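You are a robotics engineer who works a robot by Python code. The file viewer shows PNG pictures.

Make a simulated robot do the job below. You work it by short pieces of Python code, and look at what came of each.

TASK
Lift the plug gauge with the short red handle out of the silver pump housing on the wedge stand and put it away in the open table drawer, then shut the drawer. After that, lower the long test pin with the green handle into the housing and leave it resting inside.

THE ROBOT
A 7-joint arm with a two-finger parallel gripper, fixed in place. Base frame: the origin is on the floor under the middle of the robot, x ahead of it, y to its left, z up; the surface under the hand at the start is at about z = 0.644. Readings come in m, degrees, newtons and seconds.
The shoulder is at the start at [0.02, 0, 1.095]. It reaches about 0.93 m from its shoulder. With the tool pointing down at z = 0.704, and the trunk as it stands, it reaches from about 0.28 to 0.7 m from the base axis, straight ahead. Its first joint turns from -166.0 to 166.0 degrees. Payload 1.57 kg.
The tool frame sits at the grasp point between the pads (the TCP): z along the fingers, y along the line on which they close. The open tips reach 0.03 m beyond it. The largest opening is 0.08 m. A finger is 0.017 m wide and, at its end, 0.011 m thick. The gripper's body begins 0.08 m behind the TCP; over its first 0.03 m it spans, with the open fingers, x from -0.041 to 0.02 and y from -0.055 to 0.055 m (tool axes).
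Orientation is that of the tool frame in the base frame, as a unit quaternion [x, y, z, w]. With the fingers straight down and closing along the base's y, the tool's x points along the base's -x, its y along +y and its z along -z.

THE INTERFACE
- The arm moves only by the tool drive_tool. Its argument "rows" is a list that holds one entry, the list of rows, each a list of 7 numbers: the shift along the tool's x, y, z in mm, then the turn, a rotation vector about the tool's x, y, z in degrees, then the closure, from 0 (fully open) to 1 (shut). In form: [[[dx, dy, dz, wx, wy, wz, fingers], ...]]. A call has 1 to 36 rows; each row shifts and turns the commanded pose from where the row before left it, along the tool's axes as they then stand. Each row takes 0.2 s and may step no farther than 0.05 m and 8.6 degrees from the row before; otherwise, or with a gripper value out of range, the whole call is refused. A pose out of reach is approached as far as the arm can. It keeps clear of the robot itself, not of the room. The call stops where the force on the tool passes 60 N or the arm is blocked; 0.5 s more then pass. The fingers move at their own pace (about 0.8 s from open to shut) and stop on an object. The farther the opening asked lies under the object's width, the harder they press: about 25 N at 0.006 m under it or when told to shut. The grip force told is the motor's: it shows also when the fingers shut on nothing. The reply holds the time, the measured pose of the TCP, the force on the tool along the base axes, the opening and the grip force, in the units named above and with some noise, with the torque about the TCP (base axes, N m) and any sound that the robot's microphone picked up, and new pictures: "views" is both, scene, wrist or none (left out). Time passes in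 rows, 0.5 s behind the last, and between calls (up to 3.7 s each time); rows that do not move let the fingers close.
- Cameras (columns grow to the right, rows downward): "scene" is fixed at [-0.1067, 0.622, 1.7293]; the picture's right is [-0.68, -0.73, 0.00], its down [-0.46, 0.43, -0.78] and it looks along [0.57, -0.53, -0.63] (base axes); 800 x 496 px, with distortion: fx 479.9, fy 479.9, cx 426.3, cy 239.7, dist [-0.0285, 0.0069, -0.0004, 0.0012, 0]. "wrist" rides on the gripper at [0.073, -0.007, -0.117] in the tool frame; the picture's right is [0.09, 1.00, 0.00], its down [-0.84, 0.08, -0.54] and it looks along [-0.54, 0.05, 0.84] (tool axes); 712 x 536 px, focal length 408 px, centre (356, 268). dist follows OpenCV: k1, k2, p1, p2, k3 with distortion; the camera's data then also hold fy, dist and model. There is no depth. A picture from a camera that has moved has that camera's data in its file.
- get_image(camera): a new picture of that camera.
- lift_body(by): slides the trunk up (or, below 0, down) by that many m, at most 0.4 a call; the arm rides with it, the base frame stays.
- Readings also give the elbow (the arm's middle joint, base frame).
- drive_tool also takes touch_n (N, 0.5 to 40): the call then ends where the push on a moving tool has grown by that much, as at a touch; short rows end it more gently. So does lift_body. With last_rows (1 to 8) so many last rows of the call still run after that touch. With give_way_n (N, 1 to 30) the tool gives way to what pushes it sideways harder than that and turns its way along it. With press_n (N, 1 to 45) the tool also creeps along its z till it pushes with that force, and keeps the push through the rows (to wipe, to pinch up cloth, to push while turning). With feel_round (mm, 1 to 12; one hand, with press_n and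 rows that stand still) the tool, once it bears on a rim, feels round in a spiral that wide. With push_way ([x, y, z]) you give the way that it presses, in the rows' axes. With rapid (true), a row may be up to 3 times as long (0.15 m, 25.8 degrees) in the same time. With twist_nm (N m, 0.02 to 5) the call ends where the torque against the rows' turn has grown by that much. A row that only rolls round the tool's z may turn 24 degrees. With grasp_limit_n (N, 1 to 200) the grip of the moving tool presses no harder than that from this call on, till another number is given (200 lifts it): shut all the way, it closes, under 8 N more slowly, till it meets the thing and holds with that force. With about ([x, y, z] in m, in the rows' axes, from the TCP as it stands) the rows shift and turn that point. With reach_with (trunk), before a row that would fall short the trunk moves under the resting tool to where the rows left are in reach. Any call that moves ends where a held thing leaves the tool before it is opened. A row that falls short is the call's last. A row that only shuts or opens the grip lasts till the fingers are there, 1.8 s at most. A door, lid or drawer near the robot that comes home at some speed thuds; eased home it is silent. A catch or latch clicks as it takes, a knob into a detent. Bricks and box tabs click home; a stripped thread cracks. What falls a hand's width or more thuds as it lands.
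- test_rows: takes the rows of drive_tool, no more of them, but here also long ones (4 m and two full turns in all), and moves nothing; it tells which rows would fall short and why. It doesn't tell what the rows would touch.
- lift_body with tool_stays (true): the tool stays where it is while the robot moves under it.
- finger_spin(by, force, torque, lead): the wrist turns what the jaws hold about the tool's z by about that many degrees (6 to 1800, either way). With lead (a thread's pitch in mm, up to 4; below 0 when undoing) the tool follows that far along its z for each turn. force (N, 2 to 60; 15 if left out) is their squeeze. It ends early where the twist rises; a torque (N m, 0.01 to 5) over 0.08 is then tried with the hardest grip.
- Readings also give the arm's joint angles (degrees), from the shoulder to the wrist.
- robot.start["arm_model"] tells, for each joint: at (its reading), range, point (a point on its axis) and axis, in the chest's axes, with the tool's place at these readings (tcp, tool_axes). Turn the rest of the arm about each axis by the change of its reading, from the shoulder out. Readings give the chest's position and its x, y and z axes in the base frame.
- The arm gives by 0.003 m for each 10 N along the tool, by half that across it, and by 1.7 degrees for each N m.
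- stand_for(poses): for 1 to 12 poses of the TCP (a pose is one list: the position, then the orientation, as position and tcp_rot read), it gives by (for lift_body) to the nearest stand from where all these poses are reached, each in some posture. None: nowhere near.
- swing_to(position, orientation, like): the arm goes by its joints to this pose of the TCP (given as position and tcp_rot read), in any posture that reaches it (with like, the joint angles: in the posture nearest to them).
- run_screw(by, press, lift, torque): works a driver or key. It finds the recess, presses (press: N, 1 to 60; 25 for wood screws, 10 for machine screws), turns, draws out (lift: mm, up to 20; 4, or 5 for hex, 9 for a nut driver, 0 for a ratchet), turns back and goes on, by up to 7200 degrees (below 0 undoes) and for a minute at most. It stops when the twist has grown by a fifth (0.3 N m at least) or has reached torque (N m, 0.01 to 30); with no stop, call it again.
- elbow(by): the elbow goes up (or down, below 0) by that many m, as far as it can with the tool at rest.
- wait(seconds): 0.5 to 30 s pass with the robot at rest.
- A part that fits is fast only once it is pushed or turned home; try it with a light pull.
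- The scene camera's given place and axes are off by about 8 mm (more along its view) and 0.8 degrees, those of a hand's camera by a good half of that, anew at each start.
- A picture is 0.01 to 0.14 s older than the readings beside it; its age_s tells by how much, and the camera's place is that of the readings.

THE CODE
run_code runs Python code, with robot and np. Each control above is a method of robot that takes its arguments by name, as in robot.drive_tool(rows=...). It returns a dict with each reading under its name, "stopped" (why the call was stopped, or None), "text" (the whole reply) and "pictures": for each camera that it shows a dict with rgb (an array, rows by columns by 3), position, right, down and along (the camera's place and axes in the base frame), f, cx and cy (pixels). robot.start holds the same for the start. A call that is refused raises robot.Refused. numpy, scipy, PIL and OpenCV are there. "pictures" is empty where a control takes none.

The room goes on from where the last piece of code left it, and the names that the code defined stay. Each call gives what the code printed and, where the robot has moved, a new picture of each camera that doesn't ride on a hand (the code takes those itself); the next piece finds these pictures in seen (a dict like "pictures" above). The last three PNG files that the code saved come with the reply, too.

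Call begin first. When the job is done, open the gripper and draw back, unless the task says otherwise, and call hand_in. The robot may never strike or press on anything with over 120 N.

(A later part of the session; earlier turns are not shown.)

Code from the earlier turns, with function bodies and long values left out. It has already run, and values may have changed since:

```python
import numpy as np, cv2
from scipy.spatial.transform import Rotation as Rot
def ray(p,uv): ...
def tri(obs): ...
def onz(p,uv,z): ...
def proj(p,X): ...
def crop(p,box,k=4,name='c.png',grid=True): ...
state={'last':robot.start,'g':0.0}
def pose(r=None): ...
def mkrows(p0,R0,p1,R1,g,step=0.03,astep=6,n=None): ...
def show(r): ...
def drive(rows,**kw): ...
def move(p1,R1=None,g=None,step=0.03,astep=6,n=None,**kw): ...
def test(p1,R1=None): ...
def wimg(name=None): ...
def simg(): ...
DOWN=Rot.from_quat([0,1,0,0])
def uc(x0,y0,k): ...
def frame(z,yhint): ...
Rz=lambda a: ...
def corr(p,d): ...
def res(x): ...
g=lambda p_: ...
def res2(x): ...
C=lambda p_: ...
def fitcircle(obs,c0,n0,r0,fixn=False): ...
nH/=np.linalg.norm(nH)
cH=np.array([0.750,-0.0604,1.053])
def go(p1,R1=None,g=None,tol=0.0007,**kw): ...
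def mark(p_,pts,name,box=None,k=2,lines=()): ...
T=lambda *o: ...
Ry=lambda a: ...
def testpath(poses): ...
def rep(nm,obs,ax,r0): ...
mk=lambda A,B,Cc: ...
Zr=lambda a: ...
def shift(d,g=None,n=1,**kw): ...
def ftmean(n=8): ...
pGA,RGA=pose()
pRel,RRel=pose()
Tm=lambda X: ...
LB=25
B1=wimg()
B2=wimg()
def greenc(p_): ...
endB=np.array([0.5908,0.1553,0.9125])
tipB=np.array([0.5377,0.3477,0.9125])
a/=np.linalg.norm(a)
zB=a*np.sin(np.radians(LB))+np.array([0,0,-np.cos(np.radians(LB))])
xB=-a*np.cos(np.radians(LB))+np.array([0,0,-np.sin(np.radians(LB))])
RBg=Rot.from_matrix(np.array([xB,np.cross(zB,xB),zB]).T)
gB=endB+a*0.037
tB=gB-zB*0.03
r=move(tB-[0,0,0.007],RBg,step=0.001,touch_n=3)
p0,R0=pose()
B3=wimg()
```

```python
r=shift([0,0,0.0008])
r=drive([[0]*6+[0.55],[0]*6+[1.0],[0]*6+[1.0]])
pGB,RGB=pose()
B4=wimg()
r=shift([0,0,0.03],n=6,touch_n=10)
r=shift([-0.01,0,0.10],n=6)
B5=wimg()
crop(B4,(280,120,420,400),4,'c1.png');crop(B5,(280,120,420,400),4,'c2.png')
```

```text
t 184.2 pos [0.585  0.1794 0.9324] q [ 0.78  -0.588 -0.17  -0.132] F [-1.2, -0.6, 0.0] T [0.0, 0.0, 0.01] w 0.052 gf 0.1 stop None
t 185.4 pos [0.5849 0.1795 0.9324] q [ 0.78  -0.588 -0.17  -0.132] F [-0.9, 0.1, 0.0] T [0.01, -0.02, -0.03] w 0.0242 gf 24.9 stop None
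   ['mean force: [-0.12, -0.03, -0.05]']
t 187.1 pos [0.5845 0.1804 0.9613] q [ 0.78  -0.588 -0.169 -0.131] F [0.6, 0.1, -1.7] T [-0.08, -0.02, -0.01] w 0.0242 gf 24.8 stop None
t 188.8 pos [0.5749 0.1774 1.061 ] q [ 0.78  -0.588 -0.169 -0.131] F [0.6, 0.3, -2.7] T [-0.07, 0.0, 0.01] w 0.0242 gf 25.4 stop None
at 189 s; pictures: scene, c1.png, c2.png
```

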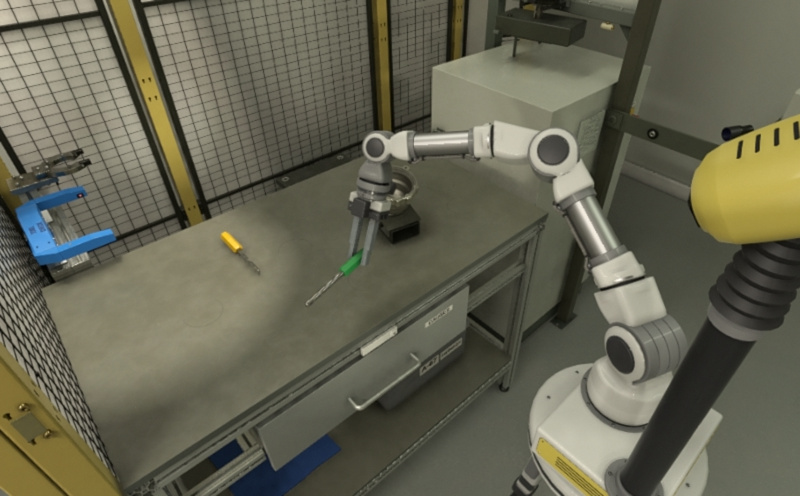

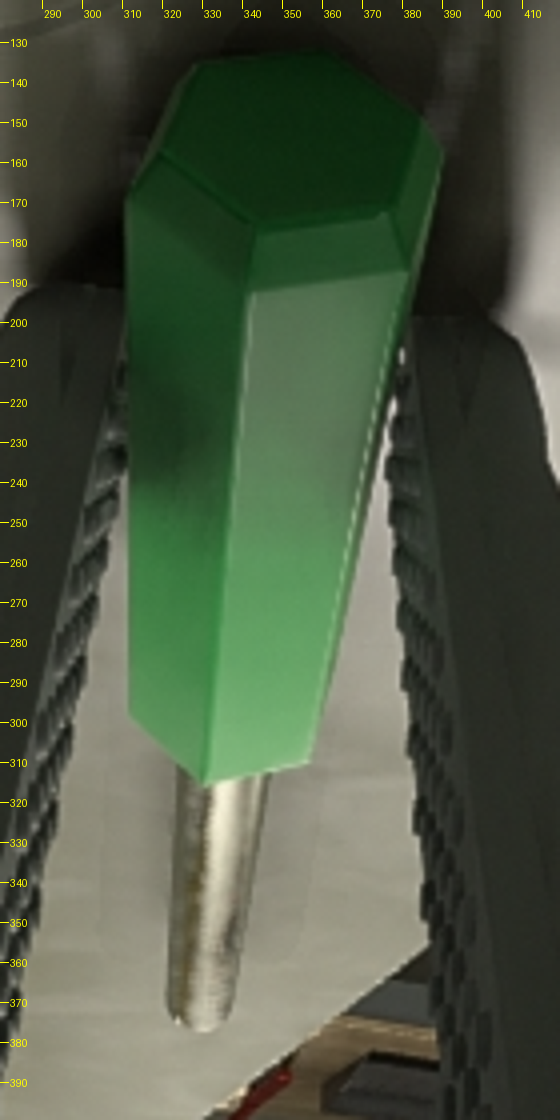

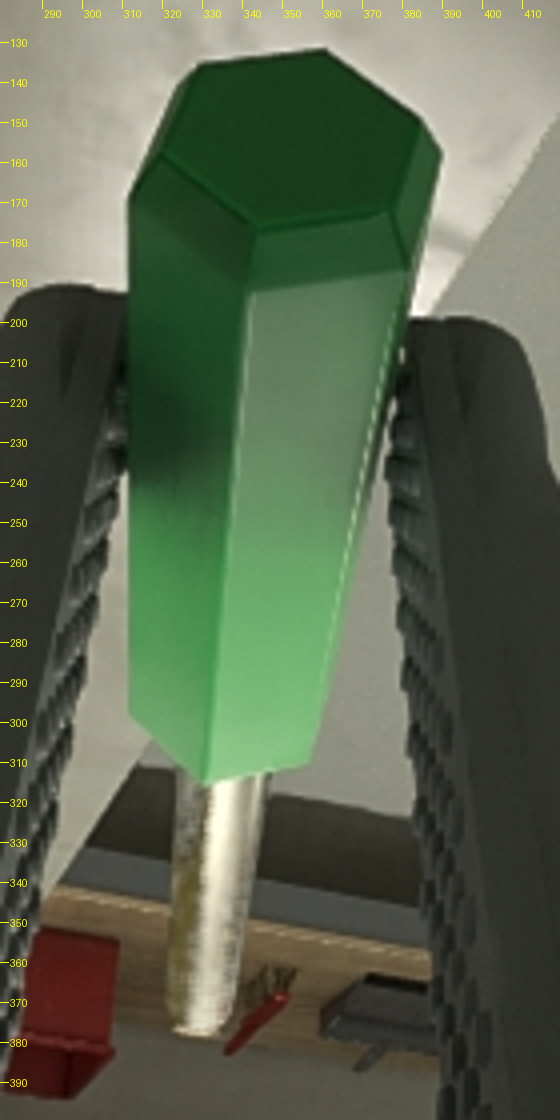

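```python
tipT=RGB.inv().apply(onz(C(B4),(329.3,372),0.9125)-pGB);endT=RGB.inv().apply(onz(C(B4),(350.5,153.5),0.9125)-pGB)
print(tipT,endT,np.linalg.norm(tipT-endT), RGB.inv().apply(tipB-pGB),RGB.inv().apply(endB-pGB))
uT=(endT-tipT)/np.linalg.norm(endT-tipT)
def basis(u,h):
    u=np.array(u,float)/np.linalg.norm(u);h=np.array(h,float);h=h-u*(h@u);h/=np.linalg.norm(h);return np.array([u,h,np.cross(u,h)]).T
def pinpose(P,u,az):
    h=[np.cos(np.radians(az)),np.sin(np.radians(az)),0]
    R=Rot.from_matrix(basis(u,h)@basis(uT,[0,0,1]).T)
    return np.array(P)-R.apply(tipT),R
dH=np.array([0,0,-1.])-nH*(-nH[2]);dH/=np.linalg.norm(dH);sH=np.cross(nH,dH);print(dH,sH)
HP=lambda r_,ax,s_=0:cH+dH*r_+nH*ax+sH*s_
UL=lambda deg:nH*np.cos(np.radians(deg))+dH*np.sin(np.radians(deg))
for az in (-20,-35,-50):
    print('az',az)
    testpath([([0.52,0.17,1.25],RGB),pinpose([0.62,0.10,1.12],[0,0,1],az),pinpose(HP(0,0.05),UL(0),az),pinpose(HP(0.02,-0.08),UL(0),az),pinpose(HP(0.027,-0.083),UL(15),az)])
```

```text
[-0.1529 -0.0004  0.0928] [0.0301 0.001  0.008 ] 0.20174798368578056 [-0.1502 -0.0006  0.0915] [0.0309 0.0011 0.0076]
[-0.9419  0.2396 -0.2352] [-0.2465 -0.9691  0.    ]
az -20
to [0.52 0.17 1.25] ends at row 2
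to [0.6016 0.1076 1.2977] ends at row 8
to [ 0.6802 -0.0397  1.2697] ends at row 10
to [ 0.691  -0.0425  1.1387] ends at row 12
to [ 0.645  -0.0305  1.1126] ends at row 13
every row is in reach
az -35
to [0.52 0.17 1.25] ends at row 2
to [0.6042 0.1121 1.2977] ends at row 7
to [ 0.6829 -0.0351  1.2701] ends at row 9
to [ 0.6937 -0.0378  1.139 ] ends at row 11
to [ 0.6479 -0.0255  1.1134] ends at row 12
every row is in reach
az -50
to [0.52 0.17 1.25] ends at row 2
to [0.6078 0.1158 1.2977] ends at row 7
to [ 0.6866 -0.0314  1.2707] ends at row 9
to [ 0.6974 -0.0341  1.1396] ends at row 11
to [ 0.6516 -0.0217  1.1149] ends at row 12
every row is in reach
at 189 s; pictures: scene
```

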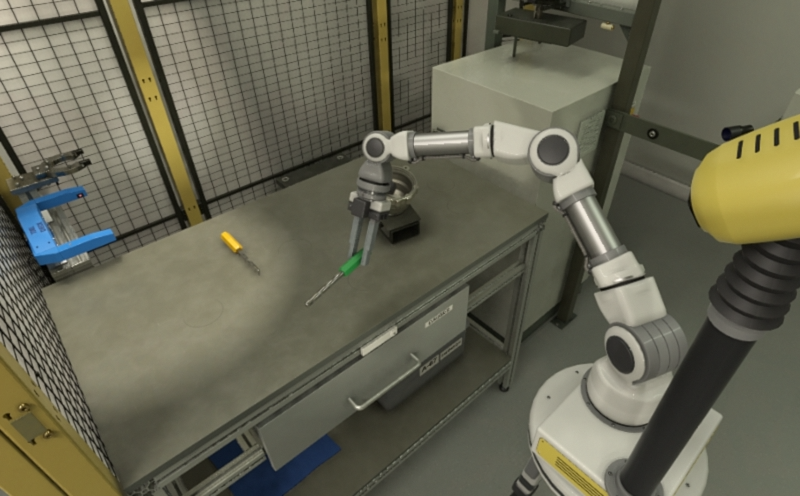

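```python
AZ=-25
r=move([0.52,0.17,1.25],RGB,step=0.02)
print(r['joint angles'],r['elbow'])
r=move(*pinpose([0.62,0.10,1.12],[0,0,1],AZ),step=0.02,astep=4.5)
print(r['joint angles'],r['elbow'])
print([l for l in r['text'].split('\n') if 'joints allow' in l])
B6=wimg('b6.png')
```

```text
t 191.3 pos [0.5214 0.1712 1.2487] q [ 0.778 -0.589 -0.173 -0.133] F [0.1, -0.6, -1.9] T [-0.04, -0.06, -0.04] w 0.0242 gf 25.2 stop None
[22.7, 38.0, 63.7, 59.3, -9.7, 93.1, -74.3] [0.2465, -0.062, 1.3702]
t 196.4 pos [0.6015 0.107  1.2999] q [ 0.822 -0.181  0.526  0.118] F [-0.8, -0.6, -1.8] T [0.0, 0.01, 0.02] w 0.0242 gf 24.9 stop None
[14.3, 15.4, 49.5, 92.8, -80.5, 59.4, -89.8] [0.1383, -0.0039, 1.4348]
["joints allow a turn about the tool's z of: [260.0, -80.0]"]
at 196 s; pictures: scene, b6.png
```

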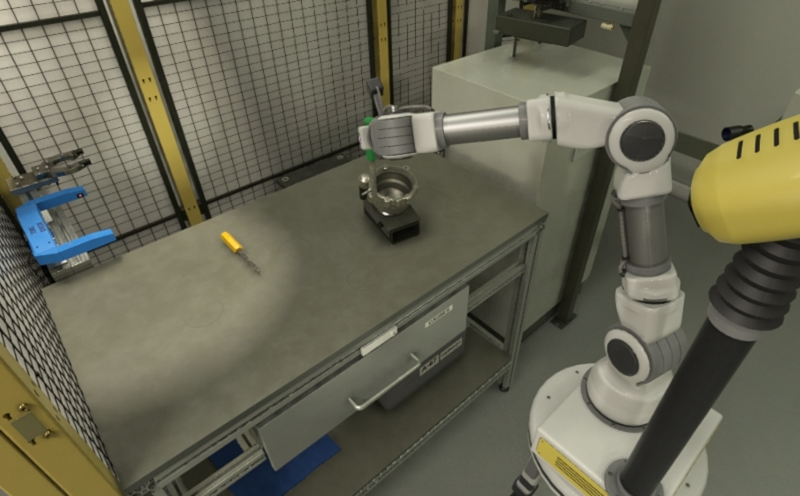

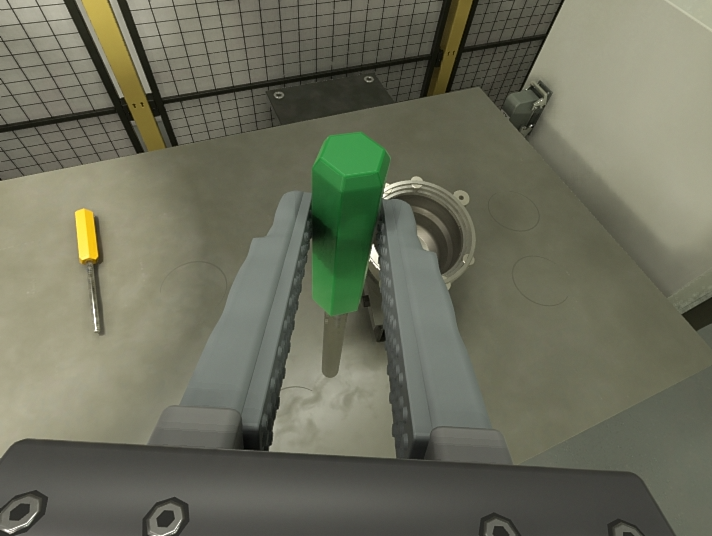

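```python
def tipnow():
    p0,R0=pose();P=p0+R0.apply(tipT);d=P-cH;u=R0.apply(uT)
    print('tip',P,'down-r %.4f side %.4f axial %.4f'%(d@dH,d@sH,d@nH),'lean %.1f side %.1f'%(np.degrees(np.arctan2(u@dH,u@nH)),np.degrees(np.arctan2(u@sH,u@nH))))
    return P
r=move(*pinpose(HP(0,0.05),UL(0),AZ),step=0.02,astep=4);tipnow()
print(r['joint angles'],r['elbow'])
B7=wimg()
ring=lambda rr,ax:[HP(rr*np.cos(t),ax,rr*np.sin(t)) for t in np.linspace(0,2*np.pi,40)]
mark(C(B7),[tipnow()],'c1.png',(200,200,500,460),3,lines=[ring(0.0644,0),ring(0.02,-0.075)])
r=move(*pinpose(HP(0,-0.05),UL(0),AZ),step=0.01,touch_n=3);tipnow()
B8=wimg()
mark(C(B8),[tipnow()],'c2.png',(200,200,500,460),3,lines=[ring(0.0644,0),ring(0.02,-0.075)])
```

```text
t 198.7 pos [ 0.6801 -0.0335  1.269 ] q [ 0.754 -0.178  0.621  0.122] F [0.5, -0.3, -2.1] T [0.01, 0.04, 0.0] w 0.0242 gf 24.9 stop None
tip [ 0.7376 -0.0528  1.1008] down-r 0.0022 side -0.0043 axial 0.0497 lean -0.0 side 0.0
[24.3, 21.2, 39.6, 97.8, -113.3, 43.2, -65.3] [0.1697, -0.0461, 1.4201]
tip [ 0.7376 -0.0528  1.1008] down-r 0.0022 side -0.0043 axial 0.0497 lean -0.0 side 0.0
t 203.2 pos [ 0.7042 -0.0474  1.174 ] q [ 0.754 -0.178  0.621  0.122] F [-0.1, -1.2, -0.9] T [0.02, 0.05, 0.02] w 0.0242 gf 25.0 stop None
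tip [ 0.7617 -0.0667  1.0058] down-r -0.0015 side 0.0033 axial -0.0489 lean -0.0 side 0.0
tip [ 0.7617 -0.0667  1.0058] down-r -0.0015 side 0.0033 axial -0.0489 lean -0.0 side 0.0
at 203 s; pictures: scene, c1.png, c2.png
```

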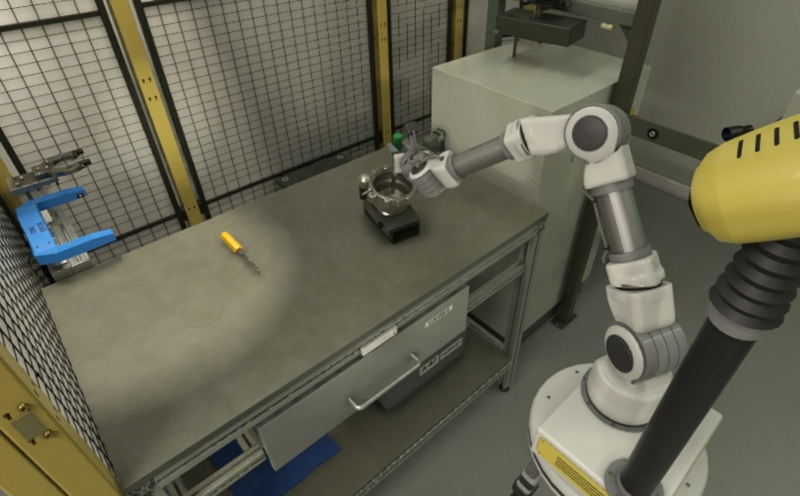

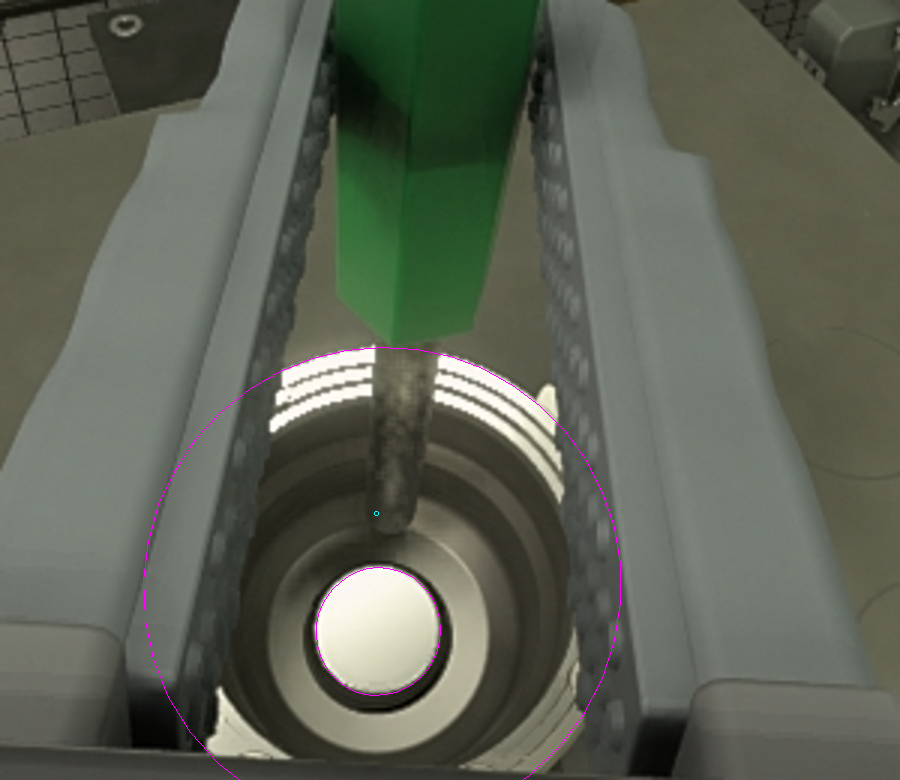

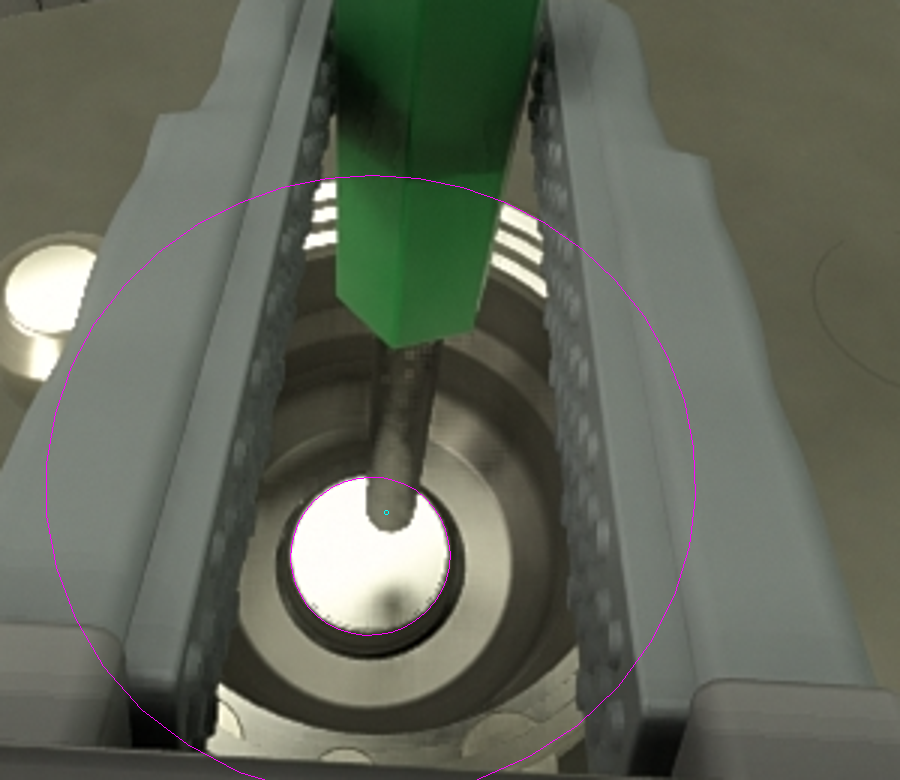

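```python
def settle(t=0.5):
    r=robot.wait(seconds=t);state['last']=r;print('   settled F',[l for l in r['text'].split('\n') if 'mean' in l],r['ft_torque']);return r
settle();tipnow()
r=move(*pinpose(HP(0,-0.066),UL(0),AZ),step=0.003,touch_n=2.5);settle();tipnow()
if not r['stopped']:
    r=move(*pinpose(HP(0,-0.09),UL(0),AZ),step=0.001,touch_n=2);settle();tipnow()
B9=wimg()
mark(C(B9),[tipnow()],'c1.png',(250,280,430,460),5,lines=[ring(0.02,-0.075)])
```

```text
settled F ['mean force: [0.26, -0.2, -1.19]'] [0.02, 0.04, -0.02]
tip [ 0.7617 -0.0668  1.0059] down-r -0.0015 side 0.0033 axial -0.0489 lean -0.0 side 0.0
t 205.4 pos [ 0.7086 -0.0453  1.1549] q [ 0.754 -0.181  0.619  0.125] F [0.5, -0.5, -1.9] T [0.01, 0.06, -0.01] w 0.0242 gf 24.7 stop None
   settled F ['mean force: [-0.48, -0.42, -1.35]'] [0.04, 0.0, -0.01]
tip [ 0.7656 -0.0649  0.9866] down-r -0.0002 side 0.0005 axial -0.0684 lean -0.2 side -0.1
t 209.4 pos [ 0.7072 -0.0473  1.1446] q [ 0.753 -0.178  0.621  0.123] F [0.1, 0.5, 0.7] T [0.03, 0.02, 0.04] w 0.0242 gf 25.1 stop stopped in row 15: the force on the tool changed by as much as was asked; the commanded pose now lies on the row's line, as far along as the tool got
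   ["stopped in row 15: the force on the tool changed by as much as was asked; the commanded pose now lies on the row's line, as far along as the tool got"]
   settled F ['mean force: [0.02, 0.36, 0.05]'] [0.03, 0.0, 0.01]
tip [ 0.765  -0.0674  0.9766] down-r 0.0021 side 0.0031 axial -0.0781 lean 0.1 side -0.2
tip [ 0.765  -0.0674  0.9766] down-r 0.0021 side 0.0031 axial -0.0781 lean 0.1 side -0.2
at 210 s; pictures: scene, c1.png
```

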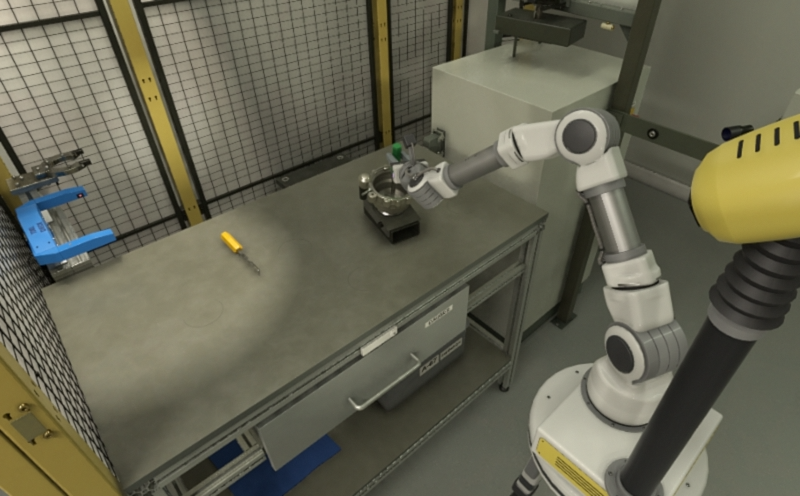

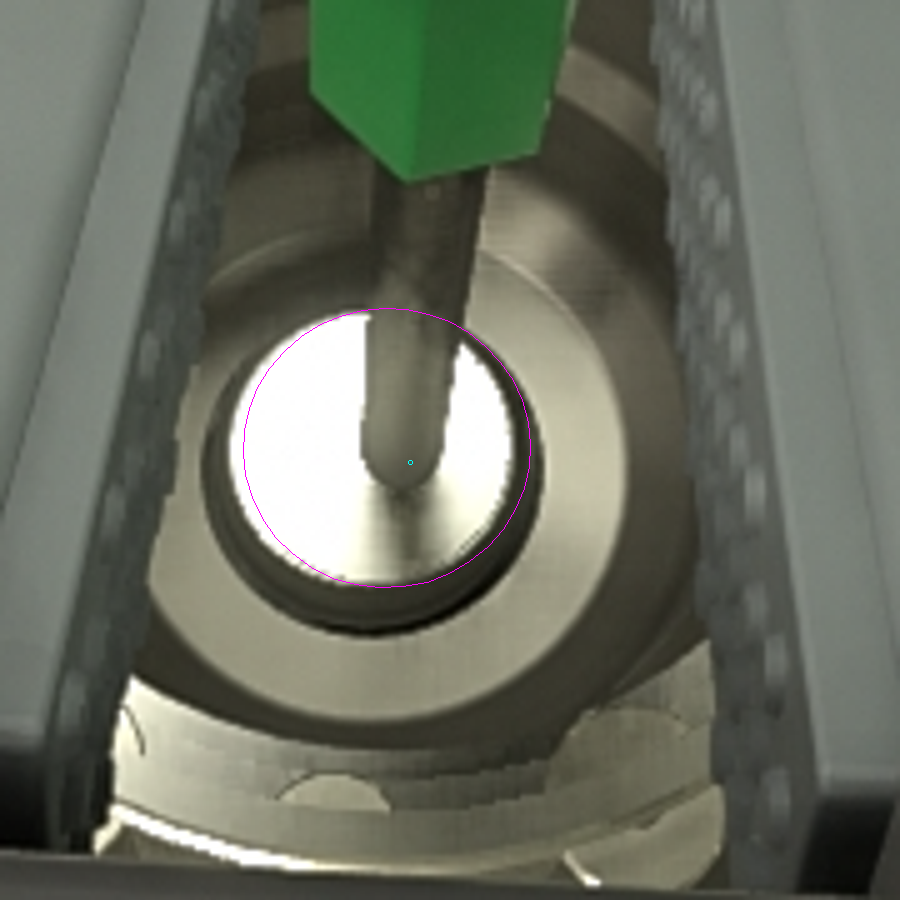

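```python
r=shift(nH*0.006,n=3);settle();tipnow()
r=move(*pinpose(HP(0.027,-0.069,-0.001),UL(5),AZ),step=0.003,astep=0.6,touch_n=2.5);settle();tipnow()
B10=wimg()
P=tipnow()
mark(C(B10),[P,P-nH*0.01],'c1.png',(250,250,430,460),5,lines=[ring(0.02,-0.078),ring(0.024,-0.085),ring(0.0355,-0.085)])
```

```text
t 210.9 pos [ 0.7081 -0.0462  1.1501] q [ 0.753 -0.178  0.621  0.125] F [0.2, 0.3, -1.6] T [0.02, 0.07, -0.01] w 0.0242 gf 24.7 stop None
   settled F ['mean force: [0.23, -0.23, -2.07]'] [0.03, 0.02, 0.0]
tip [ 0.7656 -0.0668  0.982 ] down-r 0.0005 side 0.0023 axial -0.0730 lean 0.0 side -0.4
t 214.6 pos [ 0.6694 -0.0326  1.1416] q [ 0.724 -0.177  0.655  0.121] F [0.5, 0.3, -0.9] T [0.04, 0.08, -0.02] w 0.0242 gf 25.0 stop None
   settled F ['mean force: [-0.03, 0.17, -1.45]'] [0.03, 0.04, -0.02]
tip [ 0.7416 -0.0548  0.9795] down-r 0.0265 side -0.0034 axial -0.0692 lean 5.1 side 0.3
tip [ 0.7416 -0.0548  0.9795] down-r 0.0265 side -0.0034 axial -0.0692 lean 5.1 side 0.3
at 215 s; pictures: scene, c1.png
```

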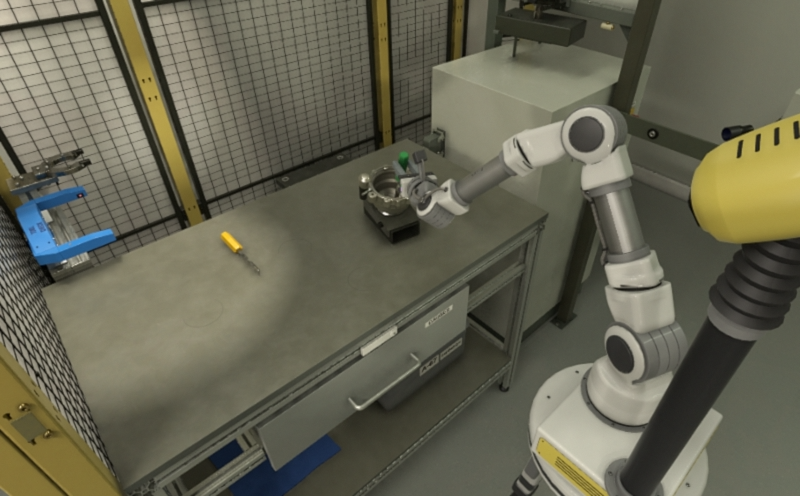

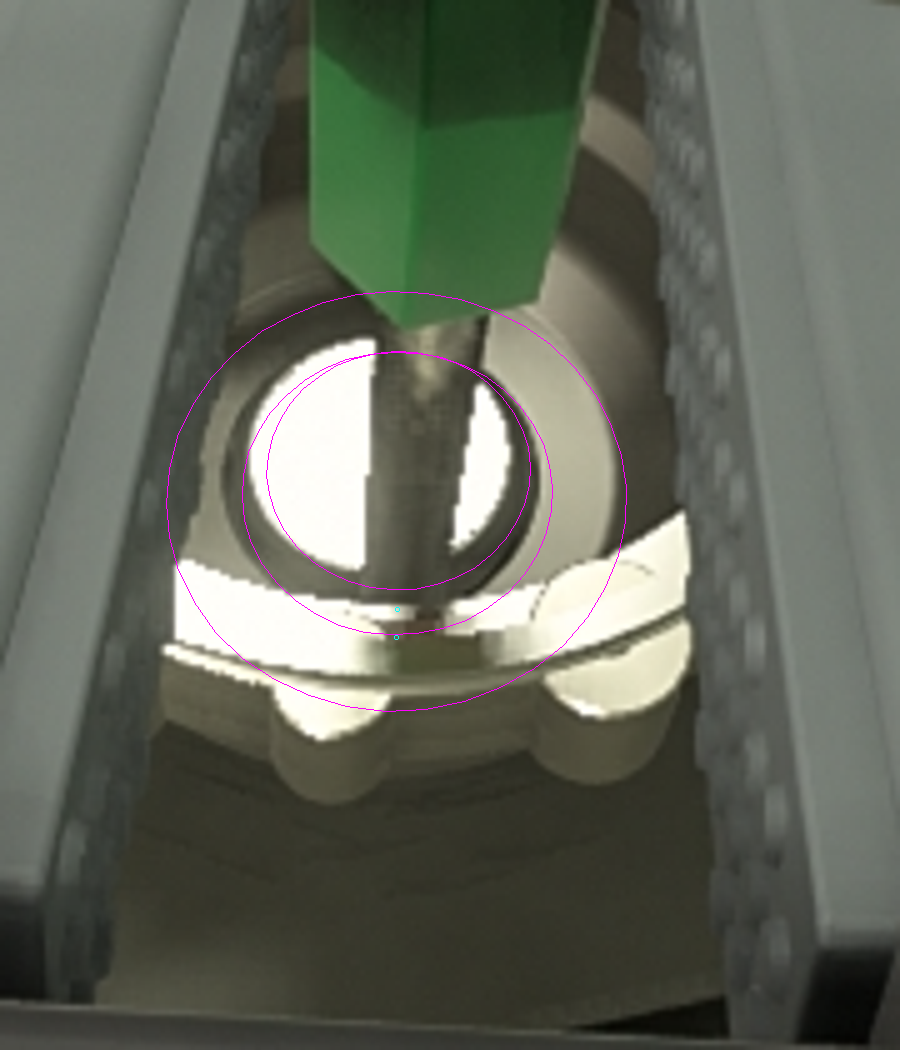

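```python
r=shift(-nH*0.024,n=24,touch_n=2);settle();tipnow()
print(r['joint angles'],r['elbow'])
B11=wimg()
P=tipnow()
mark(C(B11),[P],'c1.png',(250,250,430,460),5,lines=[ring(0.02,-0.078),ring(0.0644,0)])
```

```text
t 218.6 pos [ 0.672  -0.0337  1.1302] q [ 0.723 -0.178  0.656  0.121] F [0.3, 0.1, 0.0] T [-0.04, -0.06, -0.02] w 0.0242 gf 25.3 stop stopped in row 15: the force on the tool changed by as much as was asked; the commanded pose now lies on the row's line, as far along as the tool got
   ["stopped in row 15: the force on the tool changed by as much as was asked; the commanded pose now lies on the row's line, as far along as the tool got"]
   settled F ['mean force: [0.08, 0.06, -0.24]'] [0.01, -0.07, -0.01]
tip [ 0.7448 -0.0568  0.9676] down-r 0.0258 side -0.0023 axial -0.0816 lean 5.3 side 0.3
[21.1, 34.2, 36.3, 110.3, -139.9, 61.6, -37.7] [0.2366, -0.0605, 1.376]
tip [ 0.7448 -0.0568  0.9676] down-r 0.0258 side -0.0023 axial -0.0816 lean 5.3 side 0.3
at 219 s; pictures: scene, c1.png
```

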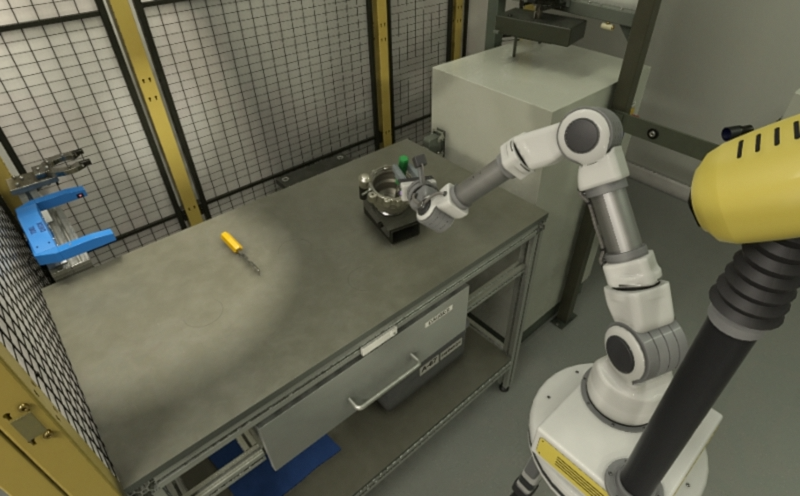

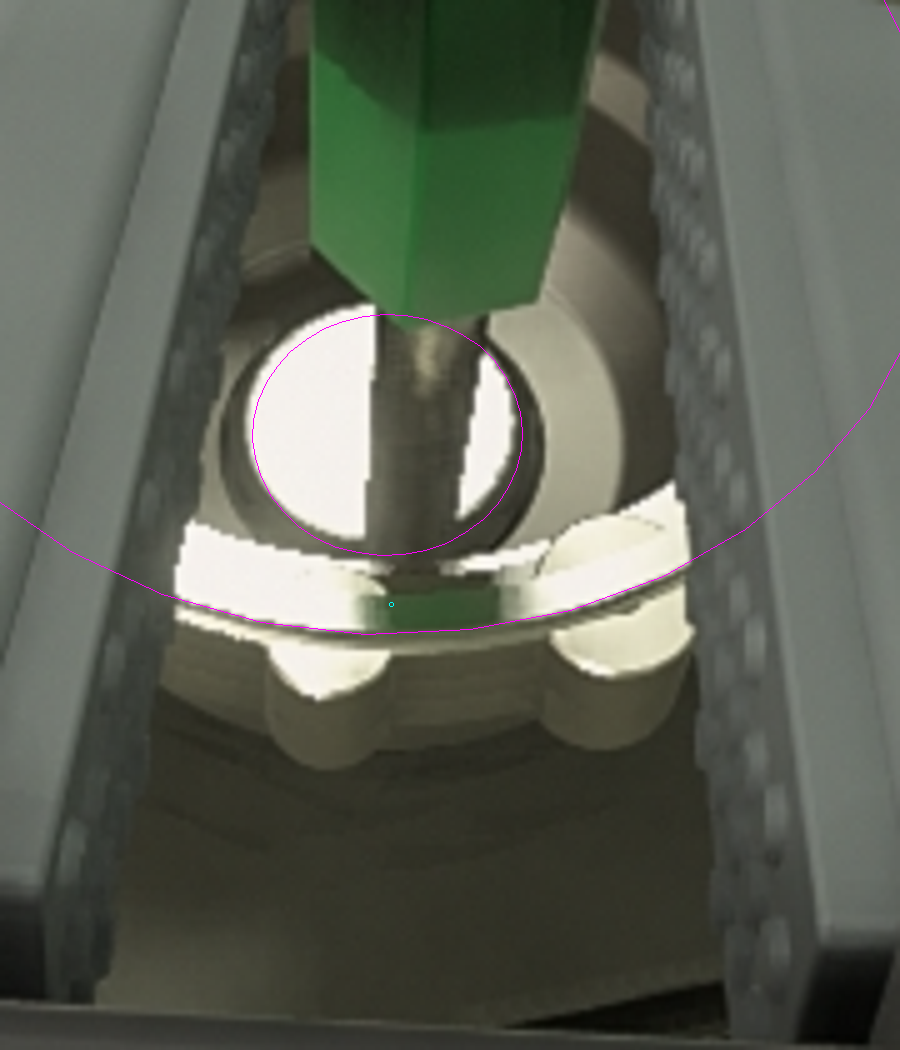

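```python
comT=tipT+uT*0.13;Wt=np.array([0,0,-1.35])
def load(n=3):
    F,Tq=ftmean(n);p0,R0=pose()
    F=F-Wt;Tq=Tq-np.cross(R0.apply(comT),Wt)
    rt=R0.apply(tipT);u=R0.apply(uT)
    Ft=np.cross(Tq,rt)/(rt@rt)+rt*(F@rt)/(rt@rt)
    print('   F(d,s,n)',np.array([F@dH,F@sH,F@nH]).round(2),'T_s %.3f T_d %.3f'%(Tq@sH,Tq@dH),'as tip force',np.array([Ft@dH,Ft@sH,Ft@nH]).round(2))
def qdrive(rows,**kw):
    r=robot.drive_tool(rows=[rows],**kw);state['last']=r;state['g']=rows[-1][6]
    if r['stopped']:print('STOP',r['stopped'][:60])
    return r
def tilt(deg,n,**kw):
    p0,R0=pose();w=R0.inv().apply(sH)*deg/n
    return qdrive([[0,0,0,*map(float,w),1.0]]*n,about=list(map(float,tipT)),**kw)
def nudge(d,n=1,**kw):
    p0,R0=pose();v=R0.inv().apply(d)*1000/n
    return qdrive([[*map(float,v),0,0,0,1.0]]*n,**kw)
load()
nudge(nH*0.003,2);load();tipnow()
tilt(5.5,11,touch_n=2);load();tipnow()
B12=wimg();mark(C(B12),[tipnow()],'c1.png',(250,250,430,460),5,lines=[ring(0.02,-0.078),ring(0.0644,0)])
```

```text
F(d,s,n) [-0.34 -0.04  1.31] T_s 0.087 T_d -0.063 as tip force [-0.24 -0.38  1.28]
   F(d,s,n) [-0.13 -0.01  0.4 ] T_s 0.011 T_d 0.005 as tip force [0.01 0.01 0.37]
tip [ 0.7434 -0.0561  0.9713] down-r 0.0265 side -0.0025 axial -0.0776 lean 5.0 side 0.3
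   F(d,s,n) [ 0.11 -0.05 -0.68] T_s -0.014 T_d 0.012 as tip force [-0.1   0.07 -0.61]
tip [ 0.7435 -0.0569  0.971 ] down-r 0.0263 side -0.0018 axial -0.0780 lean 10.3 side 0.2
tip [ 0.7435 -0.0569  0.971 ] down-r 0.0263 side -0.0018 axial -0.0780 lean 10.3 side 0.2
at 227 s; pictures: scene, c1.png
```

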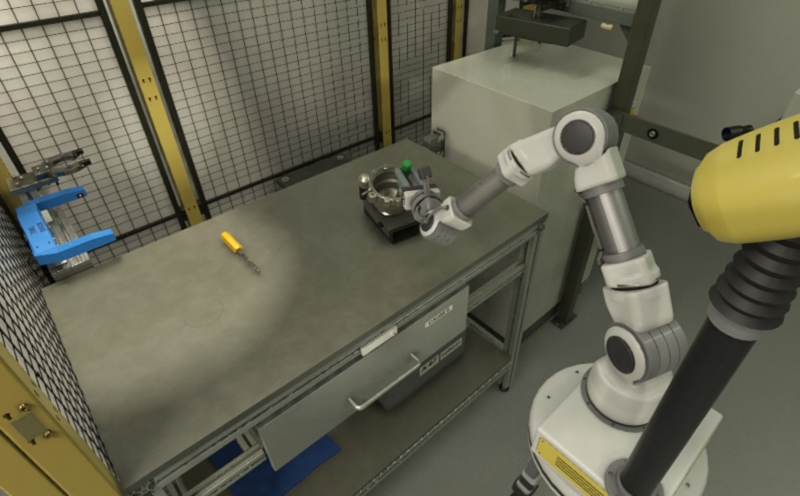

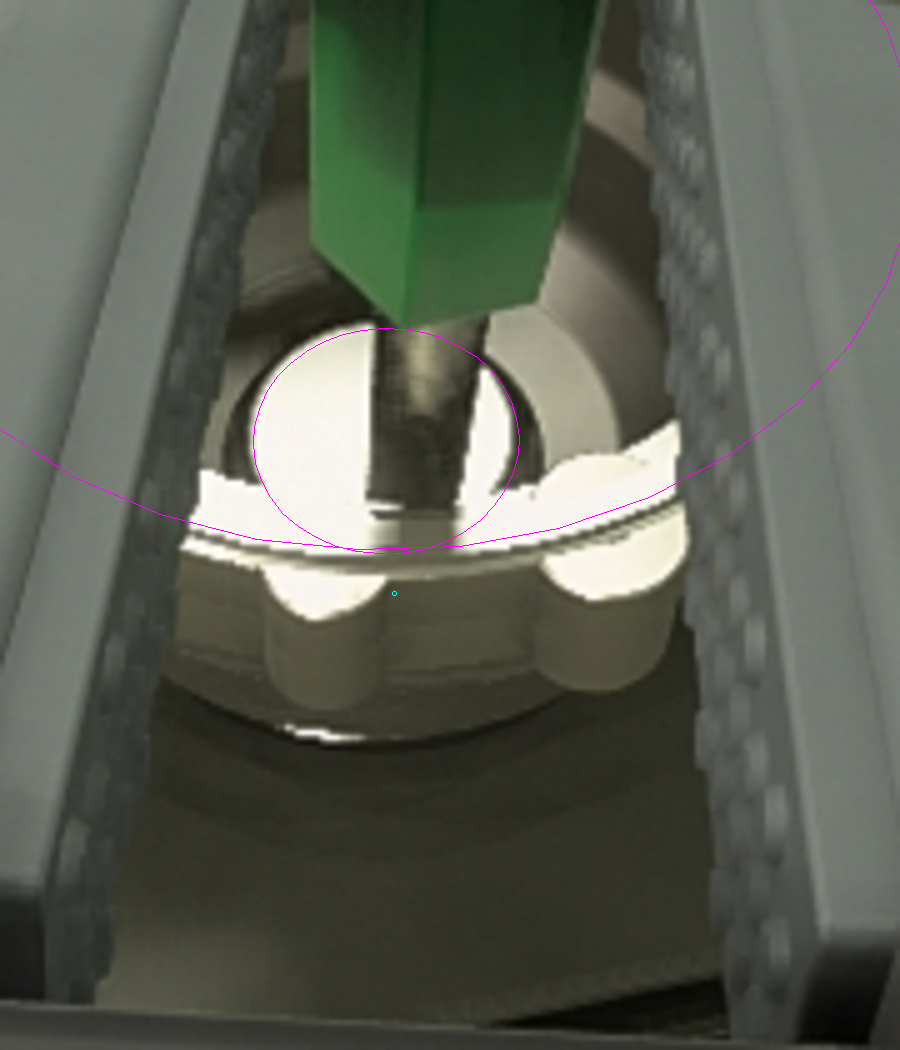

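```python
nudge(dH*0.003,3,touch_n=2);load();tipnow()
nudge(-nH*0.016,20,touch_n=1.8);load();tipnow()
B13=wimg();mark(C(B13),[tipnow()],'c1.png',(250,250,430,460),5,lines=[ring(0.02,-0.078),ring(0.0644,0)])
```

```text
F(d,s,n) [ 0.08 -0.27 -0.2 ] T_s -0.015 T_d 0.006 as tip force [ 0.03  0.02 -0.18]
tip [ 0.7404 -0.0554  0.9698] down-r 0.0299 side -0.0025 axial -0.0784 lean 10.3 side 0.2
STOP stopped in row 6: the force on the tool changed by as much a
   F(d,s,n) [-0.13  0.11  1.29] T_s 0.055 T_d 0.015 as tip force [0.05 0.08 1.23]
tip [ 0.7417 -0.0562  0.9683] down-r 0.0288 side -0.0020 axial -0.0802 lean 10.4 side 0.2
tip [ 0.7417 -0.0562  0.9683] down-r 0.0288 side -0.0020 axial -0.0802 lean 10.4 side 0.2
at 232 s; pictures: scene, c1.png
```

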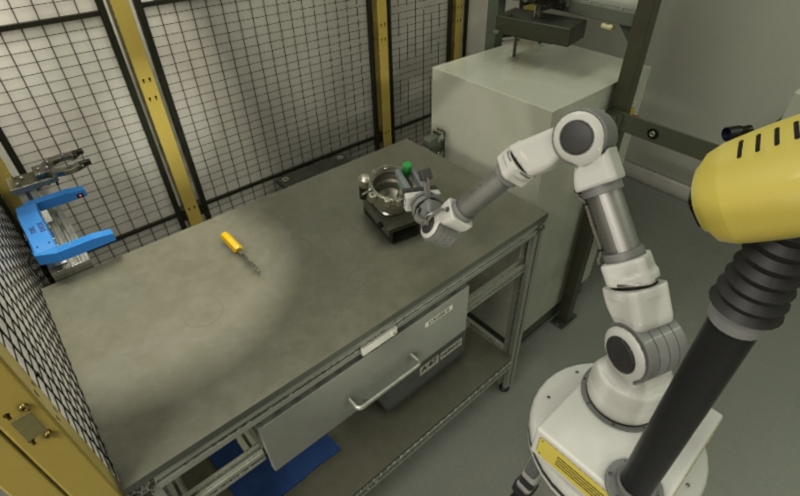

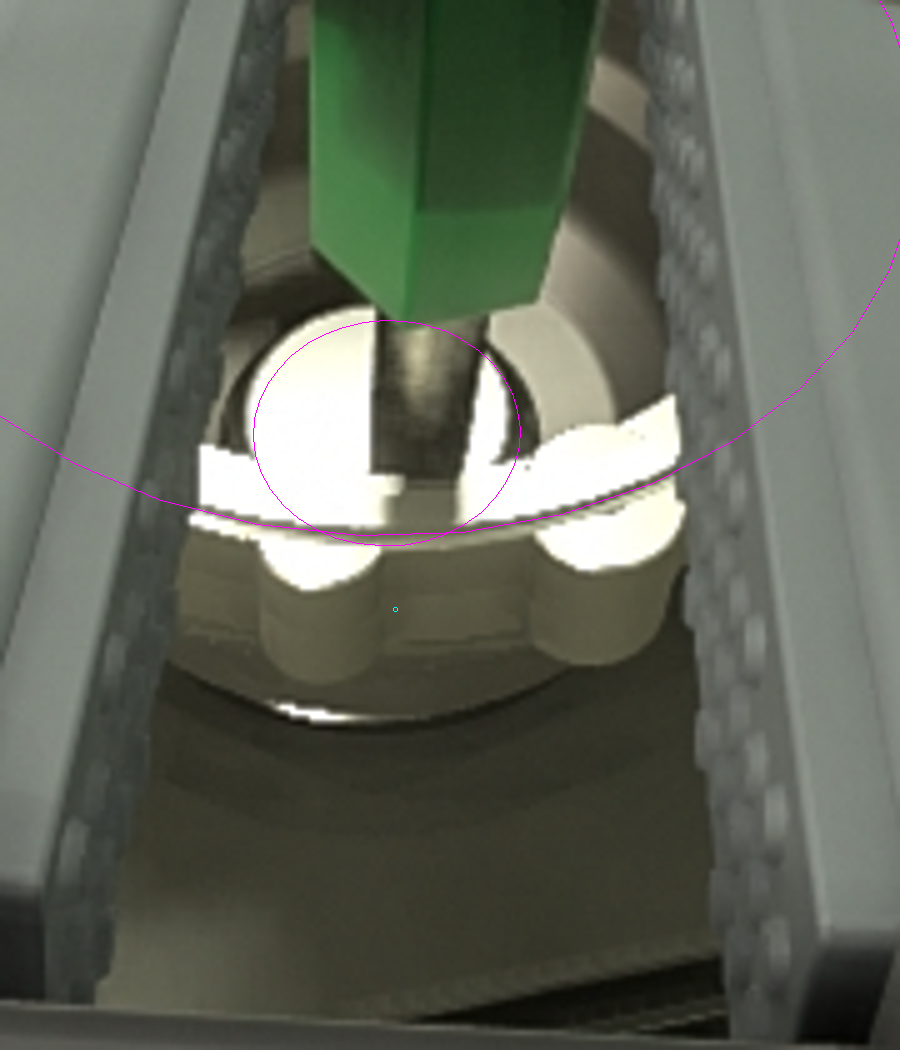

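```python
def load(n=3,pr=True):
    F,Tq=ftmean(n);p0,R0=pose()
    F=F-Wt;Tq=Tq-np.cross(R0.apply(comT),Wt)
    rt=R0.apply(tipT)
    Ft=np.cross(Tq,rt)/(rt@rt)+rt*(F@rt)/(rt@rt)
    o=np.array([Ft@dH,Ft@sH,Ft@nH])
    if pr:print('   F(d,s,n)',np.array([F@dH,F@sH,F@nH]).round(2),'T_s %.3f T_d %.3f'%(Tq@sH,Tq@dH),'as tip force',o.round(2))
    return o,Tq@sH
for i in range(7):
    nudge(-dH*0.001,1);o,ts=load();tipnow()
    if o[0]>1.3 or abs(ts)>0.2:break
B14=wimg();mark(C(B14),[tipnow()],'c1.png',(250,250,430,460),5,lines=[ring(0.02,-0.078),ring(0.0644,0)])
```

```text
F(d,s,n) [ 0.15 -0.03 -0.57] T_s -0.022 T_d -0.004 as tip force [-0.02  0.01 -0.51]
tip [ 0.7424 -0.0554  0.9695] down-r 0.0280 side -0.0030 axial -0.0791 lean 10.3 side 0.2
   F(d,s,n) [-0.39 -0.24  0.54] T_s 0.040 T_d 0.006 as tip force [-0.1   0.    0.46]
tip [ 0.7441 -0.0562  0.9676] down-r 0.0267 side -0.0026 axial -0.0814 lean 10.3 side 0.3
   F(d,s,n) [ 0.35 -0.1   0.41] T_s 0.092 T_d 0.046 as tip force [-0.35  0.22  0.63]
tip [ 0.7447 -0.0568  0.9688] down-r 0.0257 side -0.0022 axial -0.0804 lean 10.4 side 0.2
   F(d,s,n) [ 0.07 -0.15 -0.41] T_s -0.019 T_d 0.017 as tip force [-0.    0.1  -0.39]
tip [ 0.7462 -0.0565  0.9691] down-r 0.0243 side -0.0028 axial -0.0804 lean 10.3 side 0.2
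   F(d,s,n) [-0.61 -0.13 -0.27] T_s 0.014 T_d 0.013 as tip force [-0.19  0.09 -0.39]
tip [ 0.7462 -0.0553  0.9692] down-r 0.0246 side -0.0040 axial -0.0802 lean 10.3 side 0.2
   F(d,s,n) [ 0.07 -0.01  0.17] T_s -0.014 T_d 0.016 as tip force [0.13 0.11 0.16]
tip [ 0.7488 -0.0562  0.9699] down-r 0.0217 side -0.0038 axial -0.0802 lean 10.3 side 0.2
   F(d,s,n) [ 1.07 -0.53  1.72] T_s -0.101 T_d -0.066 as tip force [ 1.09 -0.43  1.71]
tip [ 0.7472 -0.0562  0.9698] down-r 0.0232 side -0.0034 axial -0.0800 lean 10.1 side 0.3
tip [ 0.7472 -0.0562  0.9698] down-r 0.0232 side -0.0034 axial -0.0800 lean 10.1 side 0.3
at 246 s; pictures: scene, c1.png
```

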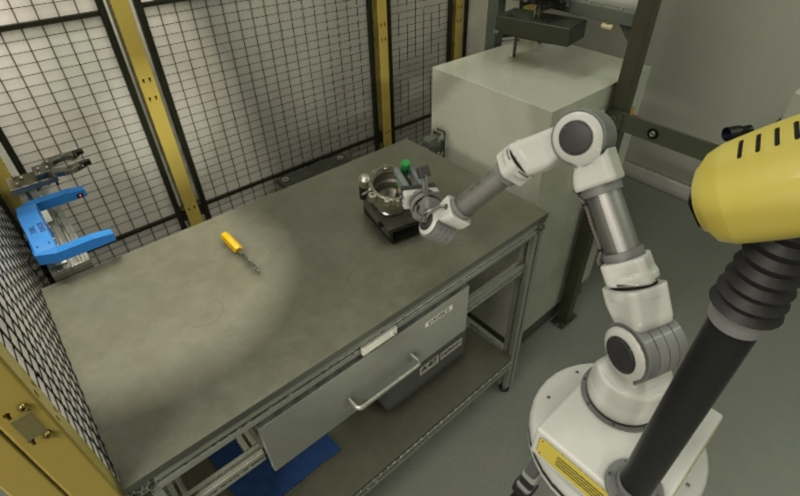

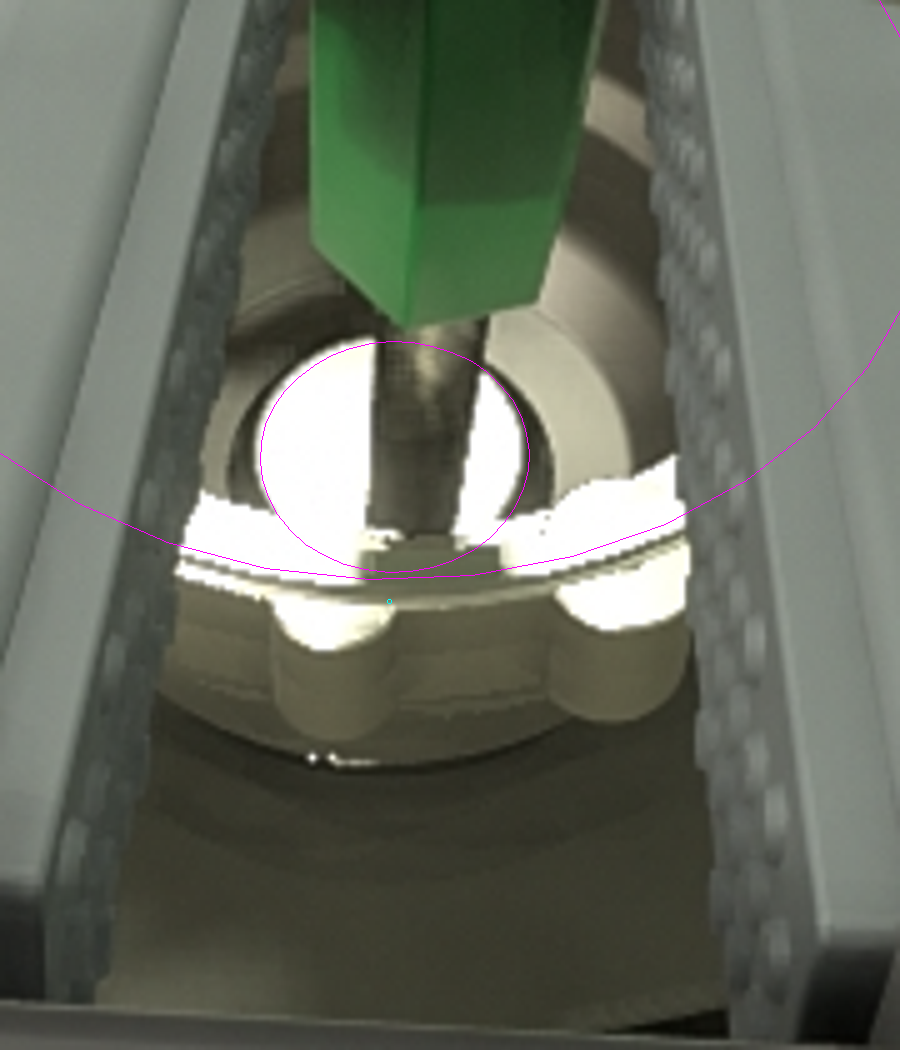

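```python
for i in range(8):
    tilt(1.0,1);o,ts=load();tipnow()
    if o[0]<-0.45 or np.linalg.norm(o)>4:break
B15=wimg();mark(C(B15),[tipnow()],'c1.png',(250,250,430,460),5,lines=[ring(0.02,-0.078),ring(0.0644,0)])
```

```text
F(d,s,n) [0.25 0.21 0.8 ] T_s -0.079 T_d 0.034 as tip force [0.67 0.14 0.66]
tip [ 0.7478 -0.058   0.9686] down-r 0.0225 side -0.0017 axial -0.0814 lean 11.6 side 0.3
   F(d,s,n) [1.36 0.05 0.45] T_s -0.104 T_d -0.001 as tip force [ 0.83 -0.04  0.63]
tip [ 0.747  -0.0564  0.97  ] down-r 0.0233 side -0.0032 axial -0.0797 lean 12.4 side 0.2
   F(d,s,n) [ 1.37 -0.71  0.8 ] T_s -0.108 T_d -0.081 as tip force [ 0.98 -0.5   0.94]
tip [ 0.7497 -0.0562  0.9696] down-r 0.0210 side -0.0040 axial -0.0808 lean 13.5 side 0.8
   F(d,s,n) [1.73 0.07 3.73] T_s -0.074 T_d -0.041 as tip force [ 1.86 -0.29  3.68]
tip [ 0.7486 -0.0571  0.9698] down-r 0.0217 side -0.0029 axial -0.0804 lean 14.8 side 0.7
tip [ 0.7486 -0.0571  0.9698] down-r 0.0217 side -0.0029 axial -0.0804 lean 14.8 side 0.7
at 255 s; pictures: scene, c1.png
```

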